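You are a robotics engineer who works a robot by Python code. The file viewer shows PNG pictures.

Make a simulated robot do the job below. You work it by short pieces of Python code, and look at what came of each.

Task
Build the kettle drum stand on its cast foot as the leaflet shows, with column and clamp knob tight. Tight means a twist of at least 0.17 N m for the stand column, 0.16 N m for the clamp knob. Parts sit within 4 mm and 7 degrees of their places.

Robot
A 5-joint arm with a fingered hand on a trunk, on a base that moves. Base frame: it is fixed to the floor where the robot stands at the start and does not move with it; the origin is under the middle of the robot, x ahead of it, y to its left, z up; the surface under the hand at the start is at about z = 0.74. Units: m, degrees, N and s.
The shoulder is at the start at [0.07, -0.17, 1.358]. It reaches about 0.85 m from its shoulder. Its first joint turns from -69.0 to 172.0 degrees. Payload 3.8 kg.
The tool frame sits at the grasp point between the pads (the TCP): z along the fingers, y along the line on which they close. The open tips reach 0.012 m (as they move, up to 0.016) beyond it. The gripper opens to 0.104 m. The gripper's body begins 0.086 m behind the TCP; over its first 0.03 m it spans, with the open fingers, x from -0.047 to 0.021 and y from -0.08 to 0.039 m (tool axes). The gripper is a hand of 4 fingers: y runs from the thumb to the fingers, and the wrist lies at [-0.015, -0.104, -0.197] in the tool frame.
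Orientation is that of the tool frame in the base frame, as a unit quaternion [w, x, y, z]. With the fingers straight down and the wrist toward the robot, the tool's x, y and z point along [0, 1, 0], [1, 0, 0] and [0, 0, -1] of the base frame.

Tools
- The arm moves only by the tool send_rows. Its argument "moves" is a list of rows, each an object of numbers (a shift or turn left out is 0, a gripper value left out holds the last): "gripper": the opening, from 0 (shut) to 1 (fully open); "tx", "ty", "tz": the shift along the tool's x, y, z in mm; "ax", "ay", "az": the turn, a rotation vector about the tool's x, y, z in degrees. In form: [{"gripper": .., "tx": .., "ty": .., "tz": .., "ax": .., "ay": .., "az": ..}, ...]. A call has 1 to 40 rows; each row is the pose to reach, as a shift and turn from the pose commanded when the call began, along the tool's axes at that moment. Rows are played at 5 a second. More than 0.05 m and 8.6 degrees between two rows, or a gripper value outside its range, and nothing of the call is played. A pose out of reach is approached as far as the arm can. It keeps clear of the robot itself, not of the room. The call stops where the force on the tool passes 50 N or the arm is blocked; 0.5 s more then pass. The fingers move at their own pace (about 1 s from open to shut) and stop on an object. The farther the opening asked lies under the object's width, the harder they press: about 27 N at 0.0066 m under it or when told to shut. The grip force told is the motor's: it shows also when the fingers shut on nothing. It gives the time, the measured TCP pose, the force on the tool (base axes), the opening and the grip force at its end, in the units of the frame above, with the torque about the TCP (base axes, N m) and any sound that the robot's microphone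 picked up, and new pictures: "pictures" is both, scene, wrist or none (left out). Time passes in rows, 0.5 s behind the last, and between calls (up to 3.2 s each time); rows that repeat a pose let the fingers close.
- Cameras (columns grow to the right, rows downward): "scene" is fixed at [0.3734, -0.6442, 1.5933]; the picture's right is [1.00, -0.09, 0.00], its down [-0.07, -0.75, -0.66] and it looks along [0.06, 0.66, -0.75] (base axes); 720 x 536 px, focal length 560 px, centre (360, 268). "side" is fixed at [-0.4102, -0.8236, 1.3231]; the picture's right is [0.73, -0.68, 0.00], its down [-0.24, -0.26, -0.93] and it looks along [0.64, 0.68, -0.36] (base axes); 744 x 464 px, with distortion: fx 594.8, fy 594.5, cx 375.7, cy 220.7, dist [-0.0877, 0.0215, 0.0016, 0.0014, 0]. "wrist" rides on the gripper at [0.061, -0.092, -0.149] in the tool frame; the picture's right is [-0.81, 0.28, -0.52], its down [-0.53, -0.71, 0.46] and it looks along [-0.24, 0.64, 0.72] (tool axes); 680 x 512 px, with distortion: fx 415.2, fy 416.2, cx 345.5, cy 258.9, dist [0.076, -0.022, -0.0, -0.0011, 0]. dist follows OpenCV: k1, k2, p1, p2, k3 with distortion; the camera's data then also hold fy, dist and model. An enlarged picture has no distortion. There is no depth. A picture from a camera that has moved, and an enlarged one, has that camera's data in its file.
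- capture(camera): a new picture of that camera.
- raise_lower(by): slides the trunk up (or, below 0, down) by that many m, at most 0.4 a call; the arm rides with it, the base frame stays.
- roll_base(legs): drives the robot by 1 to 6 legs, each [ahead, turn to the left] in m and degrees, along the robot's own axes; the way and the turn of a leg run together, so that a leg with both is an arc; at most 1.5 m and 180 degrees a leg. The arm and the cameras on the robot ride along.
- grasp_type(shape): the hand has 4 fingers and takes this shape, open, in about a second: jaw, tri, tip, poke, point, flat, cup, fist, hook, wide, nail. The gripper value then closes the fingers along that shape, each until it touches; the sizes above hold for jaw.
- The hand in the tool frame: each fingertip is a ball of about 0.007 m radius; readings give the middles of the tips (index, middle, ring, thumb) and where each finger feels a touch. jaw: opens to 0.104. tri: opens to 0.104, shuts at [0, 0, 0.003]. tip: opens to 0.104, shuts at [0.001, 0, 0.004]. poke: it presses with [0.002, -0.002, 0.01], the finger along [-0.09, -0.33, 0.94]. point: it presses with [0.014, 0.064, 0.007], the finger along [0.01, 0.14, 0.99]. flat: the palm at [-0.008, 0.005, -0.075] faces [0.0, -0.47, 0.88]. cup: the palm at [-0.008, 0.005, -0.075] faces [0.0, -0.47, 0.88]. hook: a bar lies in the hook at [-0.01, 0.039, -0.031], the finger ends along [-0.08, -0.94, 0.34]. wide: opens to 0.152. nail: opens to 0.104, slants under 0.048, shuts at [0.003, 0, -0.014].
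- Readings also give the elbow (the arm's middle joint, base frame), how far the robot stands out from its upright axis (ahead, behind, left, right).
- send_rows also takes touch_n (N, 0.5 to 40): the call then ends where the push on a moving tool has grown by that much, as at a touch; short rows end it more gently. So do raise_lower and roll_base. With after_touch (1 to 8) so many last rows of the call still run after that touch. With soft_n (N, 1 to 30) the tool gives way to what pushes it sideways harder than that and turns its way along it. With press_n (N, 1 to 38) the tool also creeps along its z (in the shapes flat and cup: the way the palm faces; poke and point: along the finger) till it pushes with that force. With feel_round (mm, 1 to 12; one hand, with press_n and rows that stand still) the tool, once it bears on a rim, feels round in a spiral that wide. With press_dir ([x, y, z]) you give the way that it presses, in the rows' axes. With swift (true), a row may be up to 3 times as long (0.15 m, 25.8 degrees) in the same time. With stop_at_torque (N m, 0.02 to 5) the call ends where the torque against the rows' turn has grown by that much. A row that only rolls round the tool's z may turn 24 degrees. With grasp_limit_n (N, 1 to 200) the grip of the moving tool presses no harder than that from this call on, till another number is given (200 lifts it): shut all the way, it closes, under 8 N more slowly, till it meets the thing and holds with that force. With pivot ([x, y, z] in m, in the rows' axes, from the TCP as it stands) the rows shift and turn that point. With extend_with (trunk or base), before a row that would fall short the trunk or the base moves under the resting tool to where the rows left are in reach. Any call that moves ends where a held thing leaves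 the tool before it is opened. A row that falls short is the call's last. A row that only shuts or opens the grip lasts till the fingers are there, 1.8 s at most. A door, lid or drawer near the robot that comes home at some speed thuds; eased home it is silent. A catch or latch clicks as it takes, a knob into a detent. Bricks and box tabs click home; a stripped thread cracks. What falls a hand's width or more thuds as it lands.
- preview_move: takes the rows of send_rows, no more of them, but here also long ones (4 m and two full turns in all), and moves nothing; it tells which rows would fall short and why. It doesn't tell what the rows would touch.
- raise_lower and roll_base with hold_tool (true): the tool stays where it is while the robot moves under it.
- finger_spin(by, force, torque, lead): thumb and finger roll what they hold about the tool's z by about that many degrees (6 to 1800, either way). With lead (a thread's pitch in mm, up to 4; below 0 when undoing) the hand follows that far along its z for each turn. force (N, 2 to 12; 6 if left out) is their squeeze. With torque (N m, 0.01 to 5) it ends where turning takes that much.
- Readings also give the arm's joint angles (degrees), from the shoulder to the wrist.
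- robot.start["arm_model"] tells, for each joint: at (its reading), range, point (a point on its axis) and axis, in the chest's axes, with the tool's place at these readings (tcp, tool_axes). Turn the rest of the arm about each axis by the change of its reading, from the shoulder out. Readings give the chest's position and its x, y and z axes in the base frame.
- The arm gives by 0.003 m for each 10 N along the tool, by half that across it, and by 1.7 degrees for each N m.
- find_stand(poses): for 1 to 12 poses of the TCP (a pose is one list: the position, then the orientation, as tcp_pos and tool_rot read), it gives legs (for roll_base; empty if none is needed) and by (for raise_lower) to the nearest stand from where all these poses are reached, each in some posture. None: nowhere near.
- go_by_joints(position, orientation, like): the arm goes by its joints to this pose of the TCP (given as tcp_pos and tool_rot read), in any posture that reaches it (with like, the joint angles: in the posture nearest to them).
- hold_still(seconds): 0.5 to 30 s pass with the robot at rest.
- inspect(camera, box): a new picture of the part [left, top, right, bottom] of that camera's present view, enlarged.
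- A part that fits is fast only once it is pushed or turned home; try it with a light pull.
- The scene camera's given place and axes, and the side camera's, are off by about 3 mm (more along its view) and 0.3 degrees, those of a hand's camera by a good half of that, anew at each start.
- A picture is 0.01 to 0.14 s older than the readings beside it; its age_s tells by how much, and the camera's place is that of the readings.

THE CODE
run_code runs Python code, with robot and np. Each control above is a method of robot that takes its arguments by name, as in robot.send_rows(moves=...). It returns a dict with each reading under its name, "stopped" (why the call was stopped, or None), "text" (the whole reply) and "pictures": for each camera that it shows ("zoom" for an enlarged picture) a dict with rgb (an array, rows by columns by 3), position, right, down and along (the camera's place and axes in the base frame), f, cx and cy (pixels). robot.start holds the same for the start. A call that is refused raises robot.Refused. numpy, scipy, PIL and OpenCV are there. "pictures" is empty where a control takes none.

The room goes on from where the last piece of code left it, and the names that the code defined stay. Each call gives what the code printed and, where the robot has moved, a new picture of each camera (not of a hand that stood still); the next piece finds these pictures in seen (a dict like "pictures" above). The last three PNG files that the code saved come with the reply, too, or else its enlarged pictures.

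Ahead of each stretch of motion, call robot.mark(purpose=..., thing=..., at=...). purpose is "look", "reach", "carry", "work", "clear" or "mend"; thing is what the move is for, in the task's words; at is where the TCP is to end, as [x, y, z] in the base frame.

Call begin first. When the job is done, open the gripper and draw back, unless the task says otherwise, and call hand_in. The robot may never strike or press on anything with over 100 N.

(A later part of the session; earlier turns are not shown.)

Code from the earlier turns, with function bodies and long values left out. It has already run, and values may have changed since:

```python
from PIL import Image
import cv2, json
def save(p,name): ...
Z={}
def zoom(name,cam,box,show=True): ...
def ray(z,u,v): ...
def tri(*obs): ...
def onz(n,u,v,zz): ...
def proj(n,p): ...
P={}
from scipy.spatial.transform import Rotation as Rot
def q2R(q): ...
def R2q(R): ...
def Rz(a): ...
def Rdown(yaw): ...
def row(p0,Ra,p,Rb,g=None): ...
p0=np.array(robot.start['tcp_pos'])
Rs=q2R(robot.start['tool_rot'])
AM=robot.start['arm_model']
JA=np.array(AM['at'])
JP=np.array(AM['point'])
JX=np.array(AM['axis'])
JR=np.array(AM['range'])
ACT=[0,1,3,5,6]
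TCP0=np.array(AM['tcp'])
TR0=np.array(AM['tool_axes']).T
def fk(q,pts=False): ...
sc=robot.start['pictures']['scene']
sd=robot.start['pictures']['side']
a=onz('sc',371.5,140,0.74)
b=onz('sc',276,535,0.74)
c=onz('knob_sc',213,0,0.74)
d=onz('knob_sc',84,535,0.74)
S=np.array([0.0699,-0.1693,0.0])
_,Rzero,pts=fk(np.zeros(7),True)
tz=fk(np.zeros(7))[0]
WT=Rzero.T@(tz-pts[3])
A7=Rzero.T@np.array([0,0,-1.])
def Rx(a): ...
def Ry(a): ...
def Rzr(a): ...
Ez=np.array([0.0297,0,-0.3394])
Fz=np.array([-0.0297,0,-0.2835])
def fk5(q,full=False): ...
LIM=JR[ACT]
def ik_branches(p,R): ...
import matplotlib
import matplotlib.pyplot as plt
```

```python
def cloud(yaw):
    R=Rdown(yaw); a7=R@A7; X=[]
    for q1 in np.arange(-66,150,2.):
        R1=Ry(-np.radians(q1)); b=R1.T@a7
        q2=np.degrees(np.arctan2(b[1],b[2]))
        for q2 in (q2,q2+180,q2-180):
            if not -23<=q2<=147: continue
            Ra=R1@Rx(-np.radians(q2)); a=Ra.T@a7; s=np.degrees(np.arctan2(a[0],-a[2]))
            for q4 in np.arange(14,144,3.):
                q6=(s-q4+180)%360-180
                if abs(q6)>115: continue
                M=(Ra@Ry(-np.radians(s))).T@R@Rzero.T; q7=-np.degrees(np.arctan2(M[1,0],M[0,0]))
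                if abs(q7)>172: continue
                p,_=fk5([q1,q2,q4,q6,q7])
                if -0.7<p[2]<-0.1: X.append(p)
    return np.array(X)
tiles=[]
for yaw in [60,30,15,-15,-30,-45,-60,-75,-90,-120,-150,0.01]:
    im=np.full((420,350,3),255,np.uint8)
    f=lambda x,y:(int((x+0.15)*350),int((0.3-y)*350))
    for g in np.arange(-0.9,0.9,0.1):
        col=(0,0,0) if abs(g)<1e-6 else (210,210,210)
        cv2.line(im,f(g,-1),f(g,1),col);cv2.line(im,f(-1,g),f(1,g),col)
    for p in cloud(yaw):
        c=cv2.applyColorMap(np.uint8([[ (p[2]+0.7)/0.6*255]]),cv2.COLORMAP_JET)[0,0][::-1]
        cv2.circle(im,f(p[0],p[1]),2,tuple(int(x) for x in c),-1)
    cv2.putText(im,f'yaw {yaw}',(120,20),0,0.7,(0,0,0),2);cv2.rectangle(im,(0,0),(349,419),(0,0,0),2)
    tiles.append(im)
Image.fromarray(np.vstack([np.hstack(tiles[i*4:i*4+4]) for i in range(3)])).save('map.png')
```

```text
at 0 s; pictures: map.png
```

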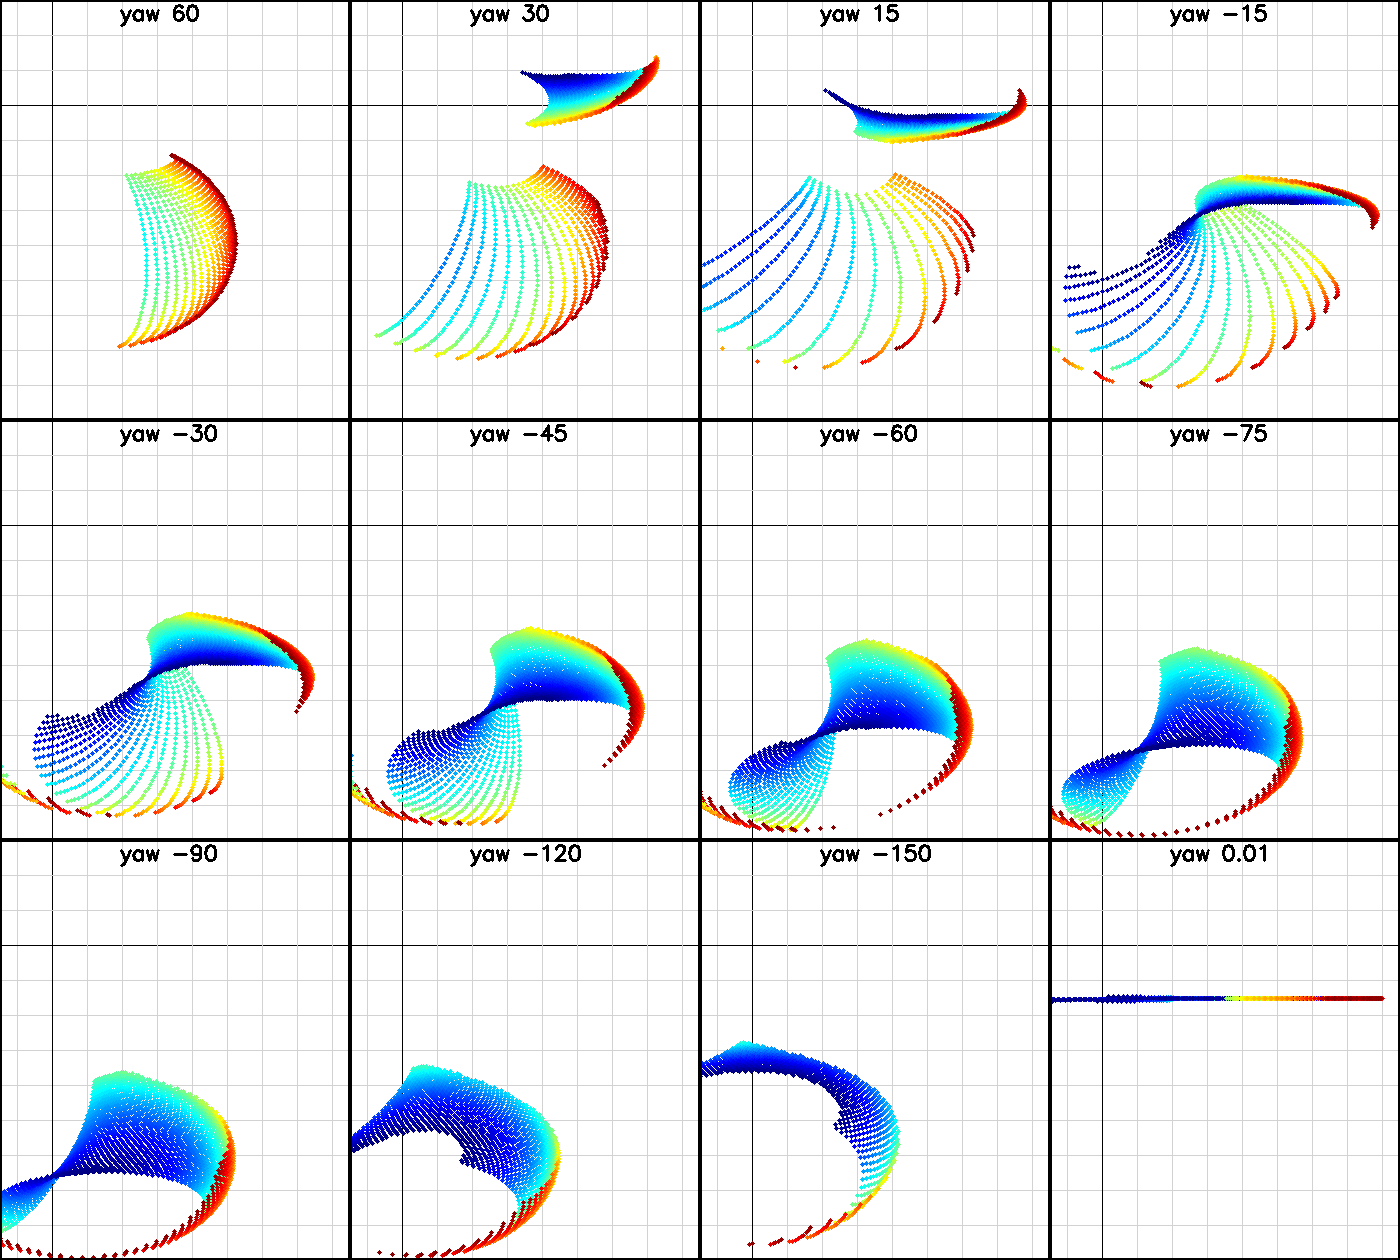

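```python
from scipy.optimize import brentq
TA=-14.3
RT=Rz(TA)  # table -> world
def T2W(x,y,z=0): return RT@np.array([x,y,z])
def W2T(p): return RT.T@np.array(p)
for k in P: print(k,W2T(P[k]))
def roots(f,xs):
    out=[];v=[f(x) for x in xs]
    for a,b,fa,fb in zip(xs[:-1],xs[1:],v[:-1],v[1:]):
        if fa is not None and fb is not None and fa*fb<0 and abs(fa-fb)<20:
            try: out.append(brentq(f,a,b))
            except Exception: pass
    return out
def solve_z(x,y,R,br=0):
    def f(z):
        b=ik_branches(np.array([x,y,z]),R); return b[br][1] if b else None
    res=[]
    for z in roots(f,np.arange(-0.8,-0.05,0.01)):
        q,m,ok=ik_branches(np.array([x,y,z]),R)[br]
        if ok: res.append((round(z,3),q.round(0)))
    return res
def solve_yaw(p,br=0,lo=-170,hi=80):
    def f(a):
        b=ik_branches(np.array(p),Rdown(a)); return b[br][1] if b else None
    res=[]
    for a in roots(f,np.arange(lo,hi,3.)):
        q,m,ok=ik_branches(np.array(p),Rdown(a))[br]
        if ok: res.append((round(a,2),q.round(0)))
    return res
def toC(pt,C,th): return Rz(-th)@(np.array([pt[0]-C[0],pt[1]-C[1],0]))
for C in [(0,0.24),(0.03,0.22),(0.06,0.23),(0.03,0.26),(0.0,0.18),(0.05,0.17)]:
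  for th in [70,80,90,100]:
    print('C',C,'th',th)
    for nm,pt in [('a1',(0.452,0.482)),('a3',(0.552,0.482))]:
        c=toC(pt,C,th); print('   ',nm,c[:2].round(3),solve_z(c[0],c[1],Rdown(-th)))
    c=toC((0.53,0.215),C,th); print('    ins',c[:2].round(3),solve_yaw([c[0],c[1],-0.45]))
```

```text
stud_top [0.5303 0.2673 0.7912]
stud_bot [0.5305 0.2667 0.7778]
rod_top [0.6948 0.4154 0.9293]
col_top [0.6954 0.4164 0.8787]
hub_top [0.6961 0.3255 0.7843]
knob_top [ 0.4231 -0.2043  0.7631]
a1 [0.455  0.4207 0.8308]
a2 [0.5041 0.4205 0.8309]
a3 [0.5531 0.4196 0.831 ]
a1backL [0.4505 0.5173 0.7892]
a1backR [0.46   0.5186 0.7886]
tabcorner [0.3691 0.6272 0.7504]
boardFL [0.6601 0.2814 0.7574]
boardBL [0.6604 0.4466 0.7589]
C (0, 0.24) th 70
    a1 [ 0.382 -0.342] []
    a3 [ 0.416 -0.436] [(-0.457, array([ -3.,  36., 105., -90.,  76.]))]
    ins [ 0.158 -0.507] []
C (0, 0.24) th 80
    a1 [ 0.317 -0.403] [(-0.444, array([ -19.,   40.,  123., -102.,   94.]))]
    a3 [ 0.334 -0.502] [(-0.558, array([-14.,  38.,  89., -72.,  91.]))]
    ins [ 0.067 -0.526] []
C (0, 0.24) th 90
    a1 [ 0.242 -0.452] [(-0.529, array([-31.,  41., 110., -86., 110.]))]
    a3 [ 0.242 -0.552] [(-0.624, array([-20.,  39.,  74., -58., 102.]))]
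    ins [-0.025 -0.53 ] []
C (0, 0.24) th 100
    a1 [ 0.16  -0.487] [(-0.587, array([-38.,  41.,  99., -74., 122.]))]
    a3 [ 0.142 -0.586] [(-0.672, array([-23.,  37.,  59., -46., 112.]))]
    ins [-0.117 -0.518] []
C (0.03, 0.22) th 70
    a1 [ 0.391 -0.307] []
    a3 [ 0.425 -0.401] [(-0.383, array([   2.,   35.,  116., -106.,   72.]))]
    ins [ 0.166 -0.472] []
C (0.03, 0.22) th 80
    a1 [ 0.331 -0.37 ] []
    a3 [ 0.349 -0.469] [(-0.517, array([-14.,  38., 100., -83.,  90.]))]
    ins [ 0.082 -0.493] []
C (0.03, 0.22) th 90
    a1 [ 0.262 -0.422] [(-0.488, array([-28.,  40., 119., -97., 108.]))]
    a3 [ 0.262 -0.522] [(-0.595, array([-21.,  39.,  85., -68., 103.]))]
    ins [-0.005 -0.5  ] []
C (0.03, 0.22) th 100
    a1 [ 0.185 -0.461] [(-0.56, array([-36.,  40., 106., -83., 121.]))]
    a3 [ 0.167 -0.56 ] [(-0.652, array([-25.,  38.,  70., -55., 113.]))]
    ins [-0.092 -0.492] []
C (0.06, 0.23) th 70
    a1 [ 0.371 -0.282] []
    a3 [ 0.405 -0.376] []
    ins [ 0.147 -0.447] []
C (0.06, 0.23) th 80
    a1 [ 0.316 -0.342] []
    a3 [ 0.334 -0.441] [(-0.49, array([-17.,  39., 110., -90.,  93.]))]
    ins [ 0.067 -0.465] []
C (0.06, 0.23) th 90
    a1 [ 0.252 -0.392] [(-0.446, array([ -29.,   41.,  130., -107.,  108.]))]
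    a3 [ 0.252 -0.492] [(-0.569, array([-26.,  40.,  96., -75., 107.]))]
    ins [-0.015 -0.47 ] []
C (0.06, 0.23) th 100
    a1 [ 0.18 -0.43] [(-0.523, array([-40.,  41., 117., -92., 123.]))]
    a3 [ 0.163 -0.528] [(-0.626, array([-32.,  39.,  83., -64., 117.]))]
    ins [-0.096 -0.46 ] []
C (0.03, 0.26) th 70
    a1 [ 0.353 -0.321] []
    a3 [ 0.387 -0.415] [(-0.445, array([ -9.,  37., 113., -94.,  79.]))]
    ins [ 0.129 -0.485] []
C (0.03, 0.26) th 80
    a1 [ 0.292 -0.377] [(-0.412, array([ -22.,   40.,  133., -110.,   96.]))]
    a3 [ 0.309 -0.476] [(-0.539, array([-21.,  40., 100., -77.,  95.]))]
    ins [ 0.043 -0.5  ] []
C (0.03, 0.26) th 90
    a1 [ 0.222 -0.422] [(-0.495, array([-36.,  43., 121., -93., 114.]))]
    a3 [ 0.222 -0.522] [(-0.6, array([-28.,  41.,  87., -65., 108.]))]
    ins [-0.045 -0.5  ] []
C (0.03, 0.26) th 100
    a1 [ 0.145 -0.454] [(-0.549, array([-45.,  43., 111., -82., 127.]))]
    a3 [ 0.128 -0.553] [(-0.644, array([-33.,  39.,  76., -55., 118.]))]
    ins [-0.131 -0.485] []
C (0.0, 0.18) th 70
    a1 [ 0.438 -0.321] []
    a3 [ 0.473 -0.415] [(-0.336, array([  15.,   34.,  110., -110.,   65.]))]
    ins [ 0.214 -0.486] []
C (0.0, 0.18) th 80
    a1 [ 0.376 -0.393] []
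    a3 [ 0.393 -0.491] [(-0.515, array([ -4.,  37.,  90., -81.,  85.]))]
    ins [ 0.127 -0.516] []
C (0.0, 0.18) th 90
    a1 [ 0.302 -0.452] [(-0.511, array([-20.,  39., 107., -91., 102.]))]
    a3 [ 0.302 -0.552] [(-0.607, array([-11.,  37.,  72., -63.,  96.]))]
    ins [ 0.035 -0.53 ] []
C (0.0, 0.18) th 100
    a1 [ 0.219 -0.498] [(-0.593, array([-27.,  38.,  91., -76., 114.]))]
    a3 [ 0.202 -0.596] [(-0.671, array([-12.,  36.,  51., -47., 105.]))]
    ins [-0.058 -0.528] []
C (0.05, 0.17) th 70
    a1 [ 0.431 -0.271] []
    a3 [ 0.465 -0.365] []
    ins [ 0.206 -0.436] []
C (0.05, 0.17) th 80
    a1 [ 0.377 -0.342] []
    a3 [ 0.394 -0.44 ] [(-0.447, array([ -4.,  37., 107., -98.,  85.]))]
    ins [ 0.128 -0.465] []
C (0.05, 0.17) th 90
    a1 [ 0.312 -0.402] [(-0.432, array([ -16.,   38.,  123., -111.,  100.]))]
    a3 [ 0.312 -0.502] [(-0.561, array([-15.,  38.,  90., -78.,  99.]))]
    ins [ 0.045 -0.48 ] []
C (0.05, 0.17) th 100
    a1 [ 0.237 -0.45 ] [(-0.539, array([-28.,  38., 107., -91., 115.]))]
    a3 [ 0.22  -0.549] [(-0.637, array([-19.,  37.,  72., -62., 110.]))]
    ins [-0.039 -0.481] []
at 0 s; pictures: none, as the robot has not moved
```

```python
def arc_end(x,y,h,s,dh):
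    if abs(dh)<1e-6: return x+s*np.cos(np.radians(h)),y+s*np.sin(np.radians(h)),h
    ch=s*np.sinc(np.radians(dh)/2/np.pi); a=np.radians(h+dh/2)
    return x+ch*np.cos(a),y+ch*np.sin(a),h+dh
x,y,h=arc_end(0,0,0,0.075,29.6)
for k in ['stud_top','col_top','hub_top']:
    c=Rz(-h)@(P[k]-[x,y,0]); print(k,c)
    for cz in (1.358,1.28):
        for dz in (0,0.1,0.2):
            print('   ',cz,dz,solve_yaw([c[0],c[1],c[2]+dz-cz]))
c=Rz(-h)@(P['col_top']-[x,y,0])
qg=solve_yaw([c[0],c[1],1.04-1.358])[0][1]
q0=JA[ACT]
for t in np.linspace(0,1,11):
    p,R,E,W=fk5(q0+(qg-q0)*t,True)
    f=lambda p:W2T(Rz(h)@p+[x,y,1.358])
    print(round(t,1),f(p).round(3),R[:,2].round(2),f(E).round(2))
```

```text
stud_top [ 0.4958 -0.1562  0.7912]
    1.358 0 [(-0.3, array([  1.,   0.,  88., -53.,   0.]))]
    1.358 0.1 [(-0.37, array([  3.,   0., 107., -73.,   0.]))]
    1.358 0.2 [(-0.44, array([ 10.,   0., 121., -93.,   0.]))]
    1.28 0 [(-0.35, array([  2.,   0., 104., -68.,   0.]))]
    1.28 0.1 [(-0.43, array([  7.,   0., 118., -89.,   0.]))]
    1.28 0.2 [(-0.5, array([  19.,    0.,  127., -109.,    0.]))]
col_top [ 0.7181 -0.1632  0.8787]
    1.358 0 [(-1.12, array([ 47.,   1.,  35., -45.,   1.]))]
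    1.358 0.1 [(-1.24, array([ 45.,   1.,  58., -66.,   1.]))]
    1.358 0.2 [(-1.3, array([ 51.,   1.,  68., -82.,   1.]))]
    1.28 0 [(-1.22, array([ 44.,   1.,  55., -62.,   1.]))]
    1.28 0.1 [(-1.3, array([ 49.,   1.,  67., -79.,   1.]))]
    1.28 0.2 [(-1.29, array([ 58.,   1.,  71., -91.,   1.]))]
hub_top [ 0.6556 -0.2292  0.7843]
    1.358 0 [(-9.36, array([ 36.,   6.,  34., -34.,   8.]))]
    1.358 0.1 [(-10.83, array([ 30.,   7.,  65., -59.,   9.]))]
    1.358 0.2 [(-12.16, array([ 33.,   7.,  81., -78.,  10.]))]
    1.28 0 [(-10.52, array([ 30.,   6.,  61., -55.,   9.]))]
    1.28 0.1 [(-11.89, array([ 32.,   7.,  78., -74.,  10.]))]
    1.28 0.2 [(-12.87, array([ 39.,   8.,  87., -90.,  10.]))]
0.0 [0.541 0.126 1.028] [ 0. -0. -1.] [ 0.55 -0.07  1.47]
0.1 [0.648 0.12  1.08 ] [ 0.25 -0.12 -0.96] [ 0.54 -0.15  1.46]
0.2 [0.735 0.084 1.128] [ 0.4  -0.27 -0.88] [ 0.51 -0.22  1.42]
0.3 [0.796 0.032 1.154] [ 0.43 -0.4  -0.81] [ 0.49 -0.26  1.37]
0.4 [ 0.833 -0.015  1.15 ] [ 0.39 -0.48 -0.79] [ 0.48 -0.27  1.3 ]
0.5 [ 0.85  -0.037  1.117] [ 0.3  -0.49 -0.82] [ 0.47 -0.25  1.23]
0.6 [ 0.853 -0.019  1.067] [ 0.21 -0.42 -0.88] [ 0.46 -0.2   1.16]
0.7 [0.842 0.046 1.019] [ 0.14 -0.29 -0.95] [ 0.46 -0.12  1.12]
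0.8 [0.816 0.152 0.993] [ 0.08 -0.16 -0.98] [ 0.46 -0.03  1.11]
0.9 [0.77  0.283 1.001] [ 0.04 -0.05 -1.  ] [0.45 0.06 1.12]
1.0 [0.7   0.417 1.046] [ 0.02 -0.   -1.  ] [0.43 0.15 1.15]
at 0 s; pictures: none, as the robot has not moved
```

```python
from scipy.optimize import least_squares
from scipy.interpolate import CubicSpline
def jac(q):
    p,R=fk5(q);J=[]
    for i in range(5):
        d=np.zeros(5);d[i]=0.01;p2,R2=fk5(q+d)
        J.append(np.r_[(p2-p),0.3*Rot.from_matrix(R2@R.T).as_rotvec()]/np.radians(0.01))
    return np.array(J).T
qg=solve_yaw([c[0],c[1],1.04-1.358])[0][1]
for name,way in dict(
  A=[q0,[-45,85,132,-62,95],[-12,35,122,-80,45],[28,7,92,-84,10],qg],
  B=[q0,[-40,90,137,-65,95],[-10,42,130,-90,45],[26,10,100,-88,10],qg],
  ).items():
    cs=CubicSpline(np.linspace(0,1,len(way)),np.array(way,float),bc_type='natural')
    print(name)
    for t in np.linspace(0,1,17):
        q=cs(t);p,R,E,W=fk5(q,True)
        f=lambda p:W2T(Rz(h)@p+[x,y,1.358])
        print(round(t,2),q.round(0),f(p).round(3),R[:,2].round(2),f(E).round(2),np.linalg.svd(jac(q))[1][-1].round(3))
```

```text
A
0.0 [-53. 133. 137. -47. 133.] [0.541 0.126 1.028] [ 0. -0. -1.] [ 0.55 -0.07  1.47] 0.066
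0.06 [-52. 122. 136. -50. 125.] [0.565 0.098 1.02 ] [ 0.05 -0.02 -1.  ] [ 0.55 -0.14  1.44] 0.057
0.12 [-51. 110. 134. -54. 116.] [0.583 0.066 1.009] [ 0.09 -0.07 -0.99] [ 0.53 -0.19  1.41] 0.047
0.19 [-49.  98. 133. -58. 106.] [0.596 0.033 0.997] [ 0.11 -0.12 -0.99] [ 0.5  -0.24  1.37] 0.035
0.25 [-45.  85. 132. -62.  95.] [0.603 0.005 0.985] [ 0.11 -0.17 -0.98] [ 0.47 -0.28  1.32] 0.027
0.31 [-39.  72. 131. -67.  83.] [ 0.606 -0.01   0.973] [ 0.09 -0.21 -0.97] [ 0.43 -0.3   1.26] 0.032
0.38 [-31.  59. 129. -72.  70.] [ 0.607 -0.007  0.96 ] [ 0.07 -0.22 -0.97] [ 0.39 -0.29  1.19] 0.053
0.44 [-22.  46. 126. -76.  57.] [0.608 0.017 0.948] [ 0.04 -0.2  -0.98] [ 0.36 -0.26  1.13] 0.082
0.5 [-12.  35. 122. -80.  45.] [0.614 0.061 0.94 ] [ 0.01 -0.16 -0.99] [ 0.35 -0.2   1.08] 0.114
0.56 [ -1.  25. 116. -83.  34.] [0.625 0.119 0.939] [-0.   -0.1  -0.99] [ 0.35 -0.13  1.05] 0.142
0.62 [  9.  18. 108. -84.  24.] [0.639 0.185 0.949] [-0.01 -0.05 -1.  ] [ 0.36 -0.05  1.04] 0.164
0.69 [ 19.  11. 100. -84.  16.] [0.652 0.251 0.969] [-0.01 -0.02 -1.  ] [0.38 0.01 1.05] 0.167
0.75 [ 28.   7.  92. -84.  10.] [0.663 0.307 0.993] [-0.01 -0.   -1.  ] [0.39 0.06 1.07] 0.155
0.81 [ 35.   4.  85. -83.   6.] [0.671 0.349 1.013] [-0.  0. -1.] [0.41 0.1  1.1 ] 0.142
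0.88 [ 40.   2.  78. -81.   3.] [0.68  0.379 1.028] [ 0.01  0.   -1.  ] [0.42 0.12 1.12] 0.13
0.94 [ 44.   1.  72. -79.   2.] [0.69  0.401 1.038] [ 0.01  0.   -1.  ] [0.42 0.14 1.14] 0.119
1.0 [ 48.   1.  66. -76.   1.] [0.7   0.417 1.046] [ 0.02 -0.   -1.  ] [0.43 0.15 1.15] 0.108
B
0.0 [-53. 133. 137. -47. 133.] [0.541 0.126 1.028] [ 0. -0. -1.] [ 0.55 -0.07  1.47] 0.066
0.06 [-51. 123. 137. -51. 125.] [0.562 0.109 1.032] [ 0.08 -0.03 -1.  ] [ 0.55 -0.13  1.45] 0.057
0.12 [-48. 112. 137. -55. 116.] [0.581 0.089 1.035] [ 0.14 -0.07 -0.99] [ 0.53 -0.18  1.42] 0.048
0.19 [-45. 101. 137. -59. 106.] [0.597 0.067 1.036] [ 0.18 -0.12 -0.97] [ 0.51 -0.23  1.39] 0.037
0.25 [-40.  90. 137. -65.  95.] [0.612 0.045 1.036] [ 0.21 -0.2  -0.96] [ 0.48 -0.27  1.34] 0.025
0.31 [-34.  78. 137. -72.  83.] [0.622 0.026 1.035] [ 0.2  -0.27 -0.94] [ 0.45 -0.29  1.28] 0.021
0.38 [-27.  66. 136. -79.  70.] [0.626 0.015 1.028] [ 0.15 -0.32 -0.94] [ 0.42 -0.29  1.22] 0.037
0.44 [-19.  53. 134. -85.  57.] [0.625 0.019 1.016] [ 0.08 -0.32 -0.94] [ 0.39 -0.26  1.16] 0.065
0.5 [-10.  42. 130. -90.  45.] [0.626 0.045 1.004] [ 0.02 -0.28 -0.96] [ 0.38 -0.21  1.1 ] 0.096
0.56 [ -1.  32. 124. -92.  34.] [0.632 0.091 0.996] [-0.01 -0.21 -0.98] [ 0.38 -0.15  1.07] 0.126
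0.62 [  9.  23. 117. -92.  24.] [0.643 0.151 0.996] [-0.01 -0.15 -0.99] [ 0.38 -0.08  1.05] 0.151
0.69 [ 18.  16. 109. -90.  16.] [0.655 0.216 1.005] [ 0.01 -0.09 -1.  ] [ 0.39 -0.01  1.06] 0.168
0.75 [ 26.  10. 100. -88.  10.] [0.666 0.278 1.019] [ 0.03 -0.05 -1.  ] [0.4  0.04 1.07] 0.166
0.81 [ 33.   6.  91. -85.   6.] [0.675 0.327 1.032] [ 0.04 -0.03 -1.  ] [0.41 0.08 1.09] 0.154
0.88 [ 38.   4.  83. -82.   3.] [0.684 0.365 1.04 ] [ 0.04 -0.02 -1.  ] [0.42 0.11 1.11] 0.139
0.94 [ 43.   2.  74. -79.   2.] [0.692 0.394 1.044] [ 0.03 -0.01 -1.  ] [0.42 0.13 1.13] 0.124
1.0 [ 48.   1.  66. -76.   1.] [0.7   0.417 1.046] [ 0.02 -0.   -1.  ] [0.43 0.15 1.15] 0.108
at 0 s; pictures: none, as the robot has not moved
```

```python
ST=dict(robot.start)
def upd(r,show=True):
    if 'tcp_pos' in r: ST.update({k:v for k,v in r.items() if k!='pictures'})
    if show: print(r['text'])
    return r
def cur(): return np.array(ST['tcp_pos'],float),q2R(ST['tool_rot'])
def chest(): return np.array(ST['chest position'],float),np.array(ST['chest axes'],float).T
def curq(): return np.array(ST['joint angles'],float)[ACT]
def ease(n):
    t=np.linspace(0,1,n+1)[1:]; return 0.5*t+0.5*(3*t*t-2*t**3)
def joint_rows(fq,dmax=0.04,amax=7,jmax=8,g=None):
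    ts=np.linspace(0,1,300);qs=np.array([fq(t) for t in ts]);F=[fk5(q) for q in qs]
    s=[0]
    for i in range(1,len(ts)):
        s.append(s[-1]+max(np.linalg.norm(F[i][0]-F[i-1][0])/dmax,np.degrees(Rot.from_matrix(F[i][1]@F[i-1][1].T).magnitude())/amax,np.abs(qs[i]-qs[i-1]).max()/jmax))
    n=int(np.ceil(s[-1]*1.26)); tt=np.interp(ease(n)*s[-1],s,ts)
    rows=[row(F[0][0],F[0][1],*fk5(fq(t))) for t in tt]
    if g is not None:
        for i,r_ in enumerate(rows): r_['gripper']=float(g[0]+(g[1]-g[0])*(i+1)/n)
    return rows
wayB=[q0,[-40,90,137,-65,95],[-10,42,130,-90,45],[26,10,100,-88,10],qg]
cs=CubicSpline(np.linspace(0,1,5),np.array(wayB,float),bc_type='natural')
rows=joint_rows(cs);print(len(rows))
print(robot.preview_move(moves=rows)['text'])
zoom('fing_sc','scene',[290,290,430,394]);zoom('fing_sd','side',[450,130,574,207])
```

```text
29
every row is in reach
fingertips at the last pose, as now bent (base frame): [[0.779, -0.162, 1.044], [0.78, -0.179, 1.043], [0.78, -0.196, 1.047], [0.662, -0.165, 1.043]]
at 0 s; pictures: scene, wrist, side, fing_sc.png, fing_sd.png
```

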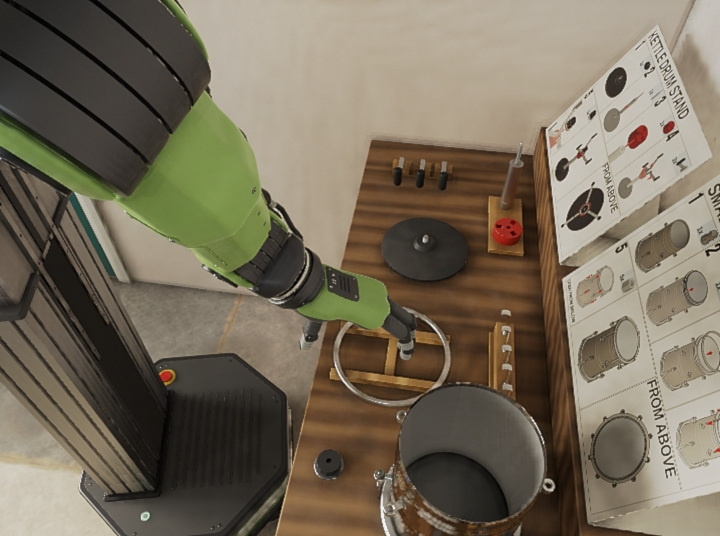

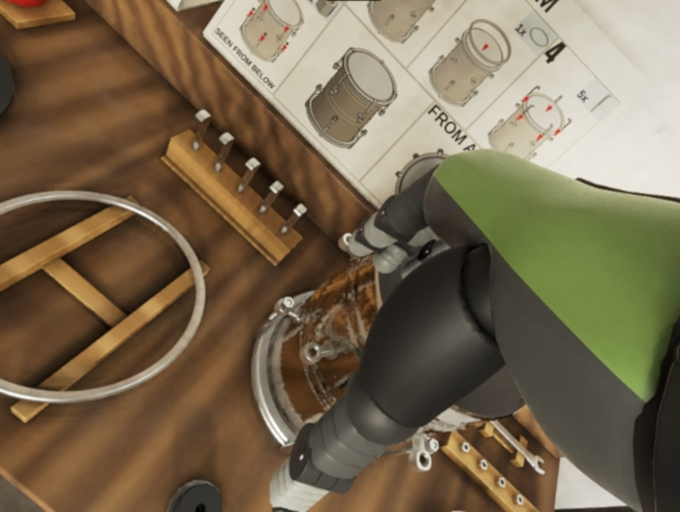

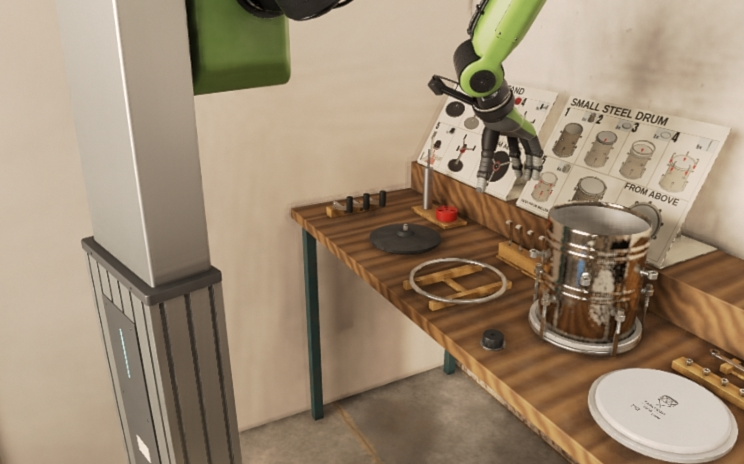

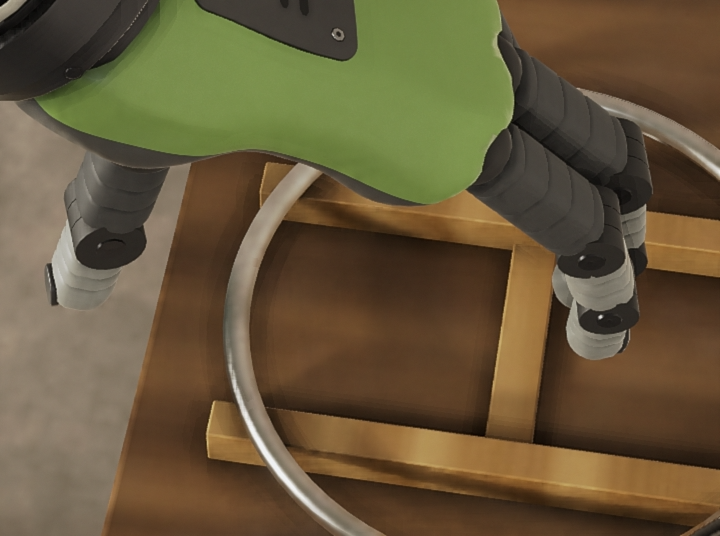

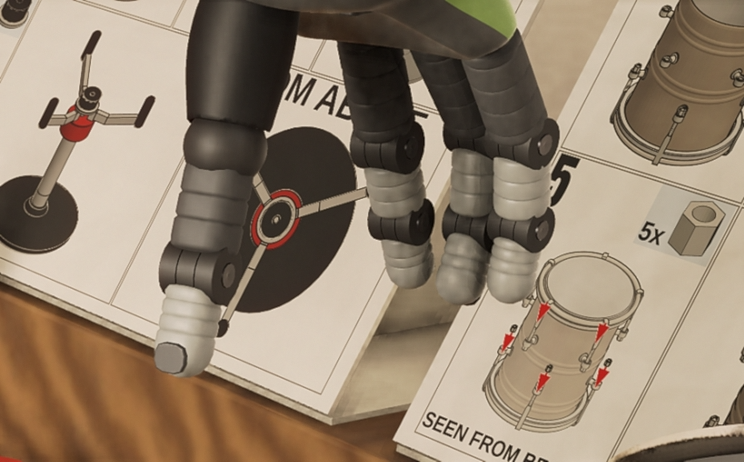

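```python
def tips_w():
    p,R=cur(); return [p+R@np.array(t) for t in ST['fingertips']]
def overlay(n,pts,rad=None,name=None,col=(0,255,0),scale=1):
    z=Z[n]; im=z['rgb'].copy()
    if scale!=1: im=cv2.resize(im,None,fx=scale,fy=scale,interpolation=cv2.INTER_CUBIC)
    for p in pts:
        u=proj(z,p); u=(u+0.5)*scale-0.5; w=(np.array(p)-z['position'])@z['along']
        if rad: cv2.circle(im,(int(u[0]*16),int(u[1]*16)),int(rad*z['f']/w*16*scale),col,1,cv2.LINE_AA,4)
        cv2.circle(im,(int(u[0]*16),int(u[1]*16)),16,col,-1,cv2.LINE_AA,4)
    Image.fromarray(im).save((name or n)+'_o.png')
for n in ['fing_sc','fing_sd']:
    overlay(n,tips_w(),0.007); print([proj(n,p).round(1) for p in tips_w()])
```

```text
[array([584.3, 232.2]), array([600.5, 296.9]), array([614.2, 347. ]), array([ 96.4, 288.1])]
[array([393.3, 267.5]), array([447.5, 280.7]), array([498.6, 277.7]), array([170.8, 347.7])]
at 0 s; pictures: fing_sc_o.png, fing_sd_o.png
```

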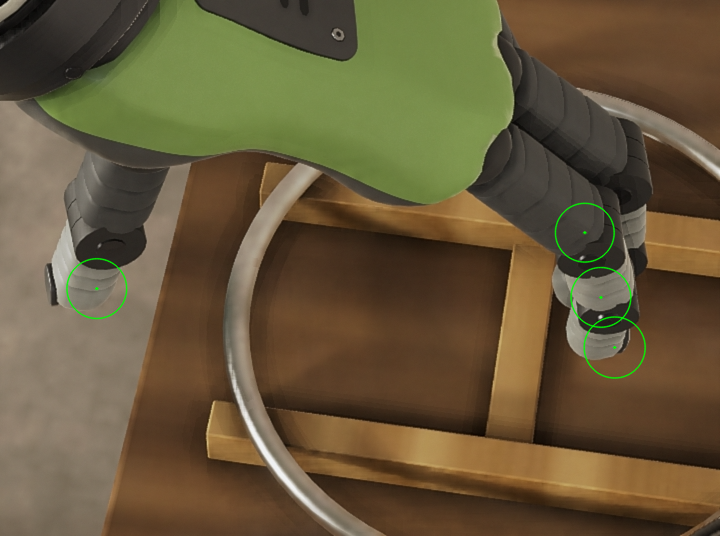

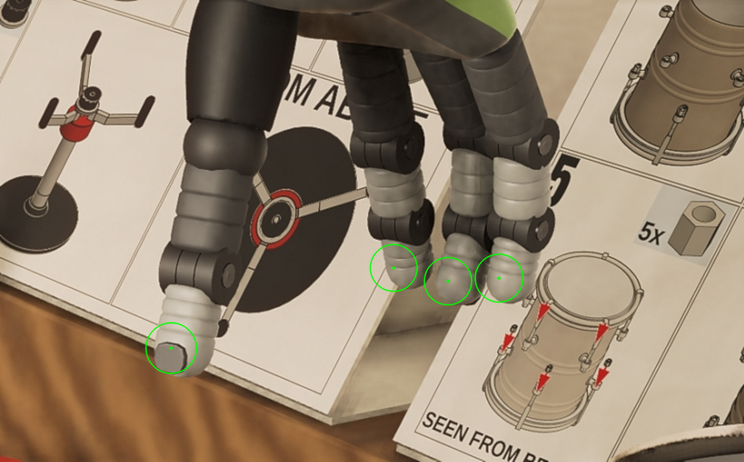

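```python
TIPS0=tips_w()
robot.mark(purpose='reach',thing='stand column',at=[0.776,0.231,0.872])
r=upd(robot.roll_base(legs=[[0.075,29.6]]))
cp,cR=chest()
c=cR.T@(P['col_top']+[0.003,-0.002,0]-cp); print(c, cR.T@(P['stud_top']-cp))
ya,qg=solve_yaw([c[0],c[1],1.04-cp[2]])[0]
qg=ik_branches(np.array([c[0],c[1],1.04-cp[2]]),Rdown(ya))[0][0]
q0=curq();print(q0,qg)
wayB=[q0,[-40,90,137,-65,95],[-10,42,130,-90,45],[26,10,100,-88,10],qg]
cs=CubicSpline(np.linspace(0,1,5),np.array(wayB,float),bc_type='natural')
rows=joint_rows(cs,g=(1,0.55))
pv=robot.preview_move(moves=rows);print(pv['text'])
if r['stopped'] is None and not pv['would fall short']:
    r=upd(robot.send_rows(moves=rows))
```

```text
time: 2.0
tcp_pos: [0.556, -0.0205, 1.0287]
tool_rot: [0.0, 0.508, 0.861, 0.002]
contact_force: [0.3, 0.1, 0.1]
wrist_torque: [0.0, -0.03, -0.02]
grip_width: 0.1032
gripper_force: 0.0
shape: jaw
fingertips: [[0.0066, 0.0579, 0.0036], [-0.0116, 0.0591, 0.004], [-0.0283, 0.0595, -0.0005], [0.0003, -0.0583, 0.0018]]
joint angles: [-52.9, 133.0, 0.0, 136.9, 0.0, -46.9, 133.0]
elbow: [0.5159, -0.2187, 1.4724]
trunk travel left (down, up): [-0.811, 0.129]
robot x, y, heading: [0.0716, 0.0195, 28.6]
stands out: [0.481, 0.272, 0.309, 0.498]
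chest position: [0.072, 0.0174, 1.3582]
chest axes: [[0.8758, 0.4827, 0.0011], [-0.4827, 0.8758, 0.0007], [-0.0006, -0.0011, 1.0]]
[ 0.7218 -0.156  -0.4802] [ 0.4976 -0.1487 -0.5675]
[-52.9 133.  136.9 -46.9 133. ] [ 48.5773   0.1448  63.9741 -75.5508   0.1633]
every row is in reach
fingertips at the last pose, as now bent (base frame): [[0.828, 0.263, 1.037], [0.837, 0.249, 1.036], [0.845, 0.234, 1.04], [0.728, 0.202, 1.038]]
Traceback (most recent call last):
  File "code17", line 14, in <module>
    if r['stopped'] is None and not pv['would fall short']:
                                    ~~^^^^^^^^^^^^^^^^^^^^
KeyError: 'would fall short'
at 2 s; pictures: scene, wrist, side
```

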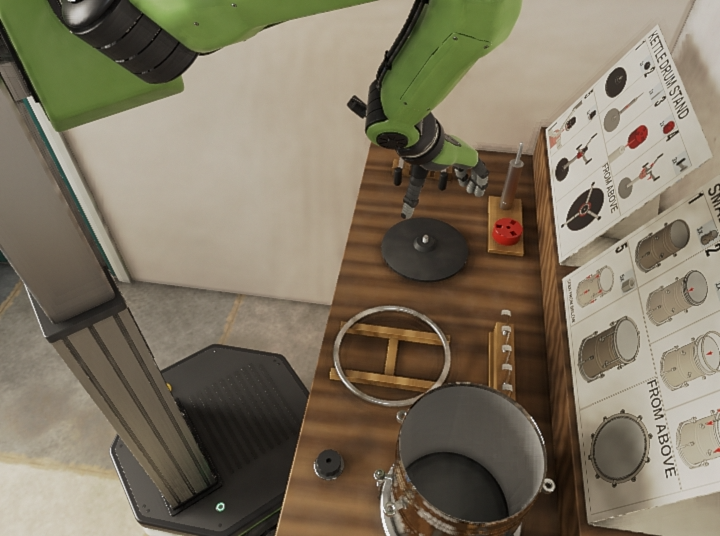

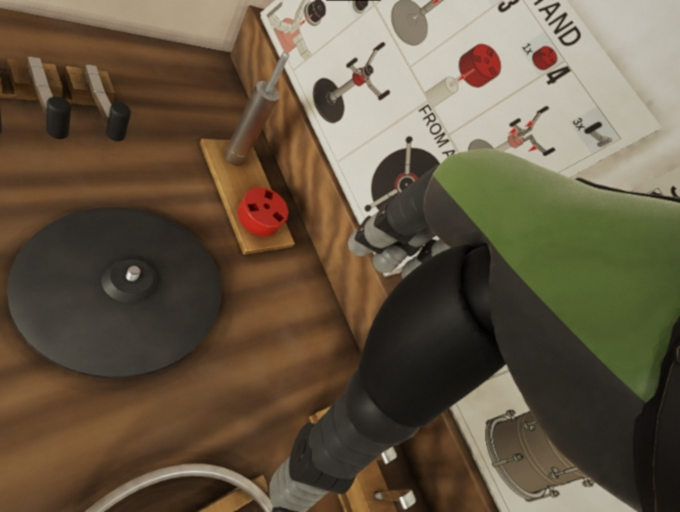

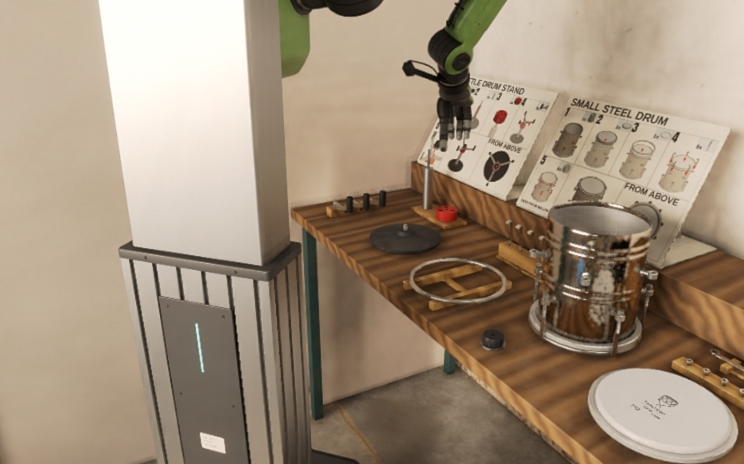

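```python
zoom('w1_col','wrist',[140,40,400,236])
zoom('w1_hub','wrist',[190,160,330,265])
zoom('w1_foot','wrist',[70,225,200,323])
print({k:v for k,v in Z['w1_hub'].items() if k!='rgb'})
```

```text
{'position': array([ 0.4459, -0.0112,  1.1778]), 'right': array([ 0.6322, -0.5772,  0.5168]), 'down': array([-0.366 , -0.8104, -0.4575]), 'along': array([ 0.6829,  0.1002, -0.7236]), 'f': 2041.0, 'cx': 755.8, 'cy': 483.1, 'age_s': 0.023}
at 2 s; pictures: w1_col.png, w1_hub.png, w1_foot.png
```

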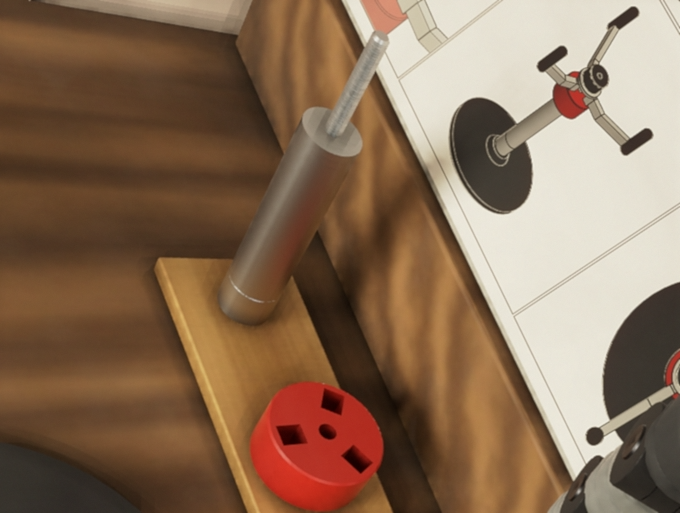

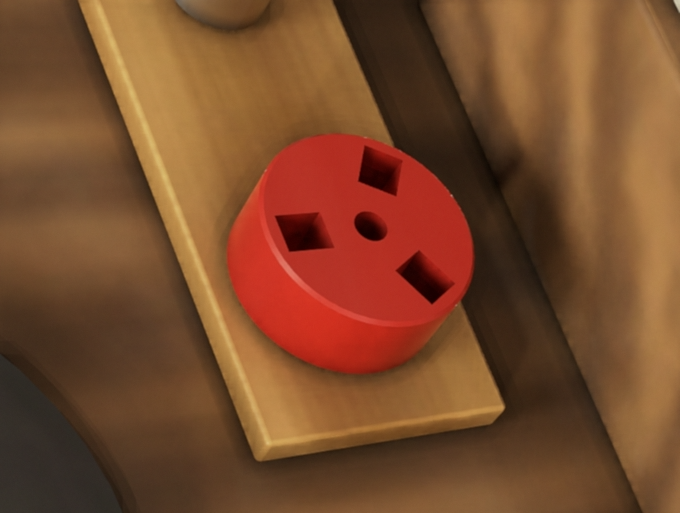

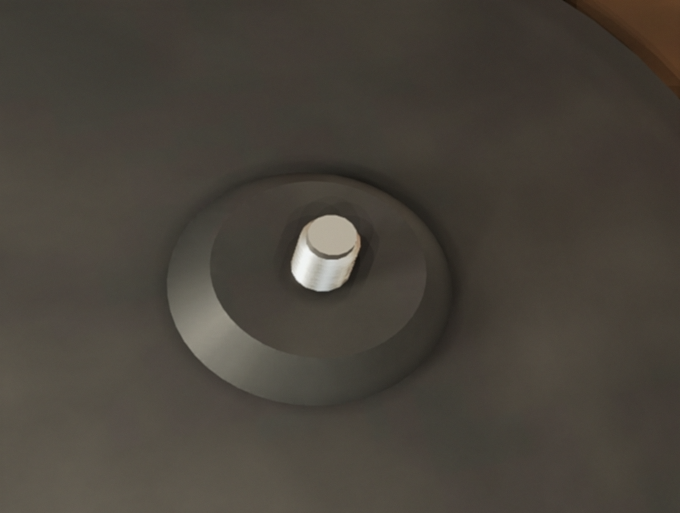

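```python
zoom('w1_arms','wrist',[0,45,150,158])
zoom('f2_sc','scene',[385,140,505,229]);zoom('f2_sd','side',[395,90,519,167])
TIPS1=tips_w()
for n in ['f2_sc','f2_sd']:
    print([proj(n,p).round(1) for p in TIPS1])
```

```text
[array([497.2, 267.3]), array([547.8, 305. ]), array([596.2, 326.7]), array([158.1, 449.8])]
[array([327.2, 281.2]), array([375.5, 285. ]), array([420.5, 276.1]), array([279.9, 350.1])]
at 2 s; pictures: w1_arms.png, f2_sc.png, f2_sd.png
```

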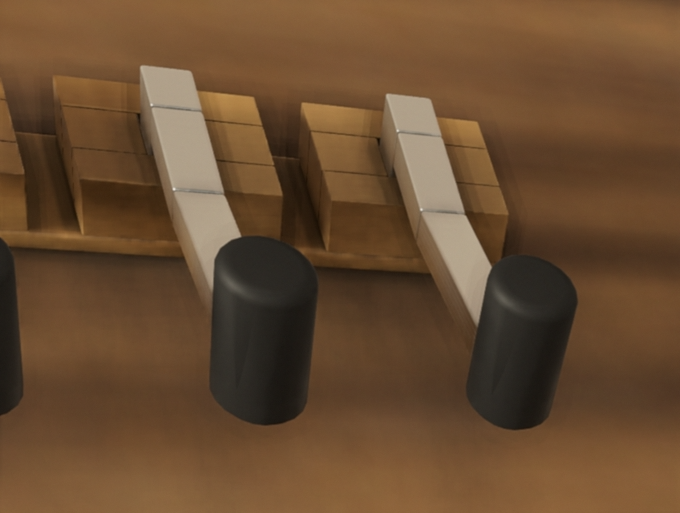

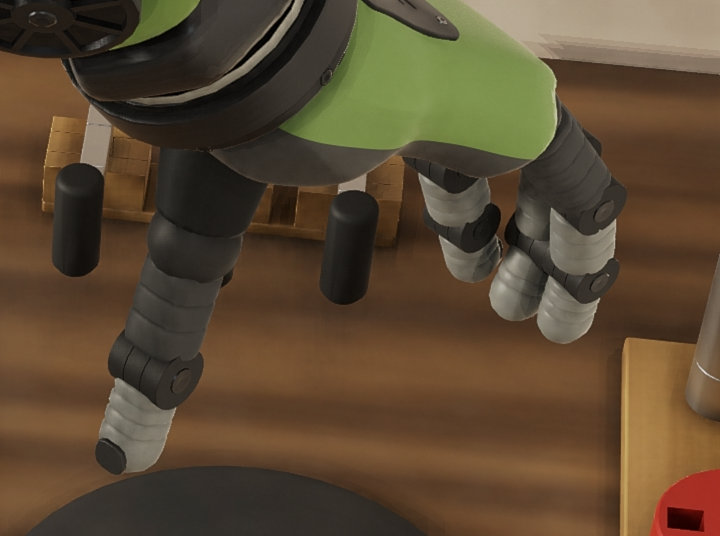

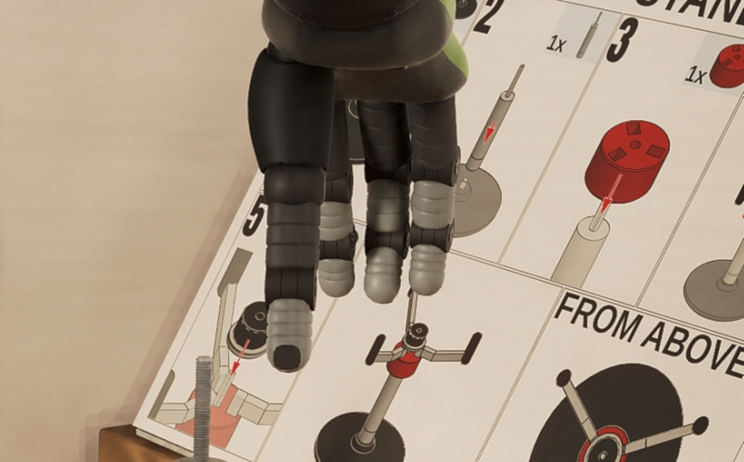

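```python
def camof(z):
    if np.linalg.norm(z['position']-sc['position'])<1e-3: return 0
    if np.linalg.norm(z['position']-sd['position'])<1e-3: return 1
    return 2
CAL=np.zeros((3,6))
def cframe(z,cal=None):
    cal=CAL if cal is None else cal
    M=np.array([z['right'],z['down'],z['along']],float).T
    U,_,Vt=np.linalg.svd(M);M=U@Vt
    k=cal[camof(z)]
    return np.array(z['position'])+M@k[:3], M@Rot.from_rotvec(k[3:]).as_matrix()
def gz(n): return Z[n] if isinstance(n,str) else n
def proj(n,p,cal=None):
    z=gz(n);o,M=cframe(z,cal);q=(np.array(p)-o)@M
    return np.stack([z['cx']+z['f']*q[...,0]/q[...,2],z['cy']+z.get('fy',z['f'])*q[...,1]/q[...,2]],-1)
def ray(z,u,v):
    o,M=cframe(z);d=M@np.array([(u-z['cx'])/z['f'],(v-z['cy'])/z.get('fy',z['f']),1]);return o,d/np.linalg.norm(d)
OBS=dict(
 stud_top=[('foot_sc',365.5,219),('foot_sd',361.5,178),('w1_foot',331.5,235)],
 rod_top=[('col_sc',368.5,36),('col_sd',330.5,41),('w1_col',380.5,37)],
 col_top=[('col_sc',345.5,128),('col_sd',327.5,132),('w1_col',333,133)],
 hub_top=[('col_sc',308,416),('col_sd',420.5,347),('w1_hub',370.5,226)],
 knob_top=[('knob_sc',364.5,242),('knob_sd',377,205.5)],
 a1=[('arms_sc',199.5,236),('arms_sd',329,191)],
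 a2=[('arms_sc',336.5,249),('arms_sd',429,174),('w1_arms',266,261)],
 a3=[('arms_sc',474,263),('arms_sd',527,158),('w1_arms',530,277)],
 a2backL=[('arms_sc',336,177.5),('w1_arms',140,66)],
 a2backR=[('arms_sc',361.5,179),('w1_arms',191.5,70.5)],
 a3backL=[('arms_sc',464.5,189.5),('w1_arms',385.5,94)],
 a3backR=[('arms_sc',490,191.5),('w1_arms',431.5,98.5)],
 a1backL=[('arms_sc',210,165),('arms_sd',228.5,220)],
 a1backR=[('arms_sc',235,166.5),('arms_sd',246,217)],
 boardFL=[('col_sc',217,516),('col_sd',411.5,434),('w1_hub',267,447)],
 boardBL=[('col_sc',221,276),('col_sd',239,336),('w1_col',159,258)],
)
KN=[('f2_sc',469,256,TIPS1[0]),('f2_sc',516,293,TIPS1[1]),('f2_sc',564,317,TIPS1[2]),('f2_sc',134,444,TIPS1[3]),
('f2_sd',336,278,TIPS1[0]),('f2_sd',382,284,TIPS1[1]),('f2_sd',426.5,277,TIPS1[2]),('f2_sd',288.5,350,TIPS1[3]),
('fing_sc',595,332,TIPS0[2]),('fing_sc',83,281,TIPS0[3]),
('fing_sd',408,265,TIPS0[0]),('fing_sd',461,280,TIPS0[1]),('fing_sd',511,278,TIPS0[2]),('fing_sd',185,349,TIPS0[3])]
def ba(verbose=True):
    global CAL
    names=list(OBS); x0=np.r_[CAL.ravel(),np.concatenate([tri(*OBS[n])[0] for n in names])]
    sig=np.array([[.003,.003,.005]+[np.radians(.3)]*3]*2+[[.0017,.0017,.003]+[np.radians(.18)]*3])
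    def res(x,rep=False):
        cal=x[:18].reshape(3,6);out=[(cal/sig).ravel()]
        for i,n in enumerate(names):
            p=x[18+3*i:21+3*i]
            for zn,u,v in OBS[n]:
                z=gz(zn);w=np.linalg.norm(p-z['position']);e=(proj(z,p,cal)-[u,v])*w/z['f']
                out.append(e/(0.0004 if camof(z)<2 else 0.0005))
                if rep: print(n,zn,(e*1000).round(1),end=' | ')
            if rep: print(p)
        for zn,u,v,p in KN:
            z=gz(zn);w=np.linalg.norm(p-z['position']);e=(proj(z,p,cal)-[u,v])*w/z['f'];out.append(e/0.0012)
            if rep: print('known',zn,(e*1000).round(1))
        return np.concatenate(out)
    s=least_squares(res,x0,x_scale=0.001);CAL=s.x[:18].reshape(3,6)
    for i,n in enumerate(names): P[n]=s.x[18+3*i:21+3*i]
    if verbose: res(s.x,True)
    print(CAL[:,:3]*1000,np.degrees(CAL[:,3:]))
ba()
```

```text
stud_top foot_sc [-0.1  0.2] | stud_top foot_sd [ 0.3 -0.1] | stud_top w1_foot [-0.3 -0.3] | [0.5876 0.134  0.7849]
rod_top col_sc [-0.  0.] | rod_top col_sd [-0.  0.] | rod_top w1_col [ 0.1 -0.1] | [0.7895 0.2426 0.9213]
col_top col_sc [-0.3  0. ] | col_top col_sd [0.4 0.3] | col_top w1_col [ 0.1 -0.6] | [0.7896 0.2422 0.8705]
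hub_top col_sc [-0.  0.] | hub_top col_sd [ 0. -0.] | hub_top w1_hub [-0.  -0.1] | [0.766  0.1513 0.7763]
knob_top knob_sc [-0.  -0.1] | knob_top knob_sd [0.1 0. ] | [ 0.3613 -0.3022  0.7613]
a1 arms_sc [0. 0.] | a1 arms_sd [-0. -0.] | [0.5538 0.3053 0.8237]
a2 arms_sc [ 0.1 -0.1] | a2 arms_sd [-0.1 -0.1] | a2 w1_arms [0.  0.2] | [0.6022 0.2935 0.8234]
a3 arms_sc [ 0.1 -0.1] | a3 arms_sd [-0.6 -0.1] | a3 w1_arms [0.5 0.5] | [0.6503 0.2812 0.8232]
a2backL arms_sc [-0.  0.] | a2backL w1_arms [ 0. -0.] | [0.6221 0.3892 0.7803]
a2backR arms_sc [-0.  0.] | a2backR w1_arms [ 0.  -0.1] | [0.6317 0.3867 0.7807]
a3backL arms_sc [-0.1  0.1] | a3backL w1_arms [ 0.1 -0.1] | [0.6707 0.3772 0.7799]
a3backR arms_sc [-0.  0.] | a3backR w1_arms [ 0.  -0.1] | [0.68   0.374  0.7808]
a1backL arms_sc [-0.1 -0.1] | a1backL arms_sd [0.1 0.1] | [0.574  0.4009 0.7812]
a1backR arms_sc [-0.1 -0.2] | a1backR arms_sd [0.2 0.2] | [0.5838 0.3999 0.7806]
boardFL col_sc [0.5 0.3] | boardFL col_sd [-0.4 -0.4] | boardFL w1_hub [-0.4  0.4] | [0.7193 0.1167 0.7498]
boardBL col_sc [ 0.2 -0.1] | boardBL col_sd [ 0. -0.] | boardBL w1_col [-0.3  0.3] | [0.7626 0.2798 0.75  ]
known f2_sc [-0.2  0.6]
known f2_sc [0.6 0.6]
known f2_sc [ 0.6 -0. ]
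known f2_sc [-0.4 -0.8]
known f2_sd [-0.1  0.9]
known f2_sd [0.8 0. ]
known f2_sd [ 1.1 -0.7]
known f2_sd [ 0.  -0.2]
known fing_sc [-0.2 -0. ]
known fing_sc [-0.4 -1.1]
known fing_sd [-0.7  0.8]
known fing_sd [-0.2  0.2]
known fing_sd [ 0.3 -0.1]
known fing_sd [-0.8 -0.3]
[[ 1.0745  0.1774 -6.6938]
 [-1.1163 -0.0732  6.4097]
 [-0.3783  0.1042  1.6999]] [[-0.1657  0.2952  0.2651]
 [ 0.0209 -0.0529 -0.0092]
 [-0.112   0.0163  0.18  ]]
at 2 s; pictures: none, as the robot has not moved
```

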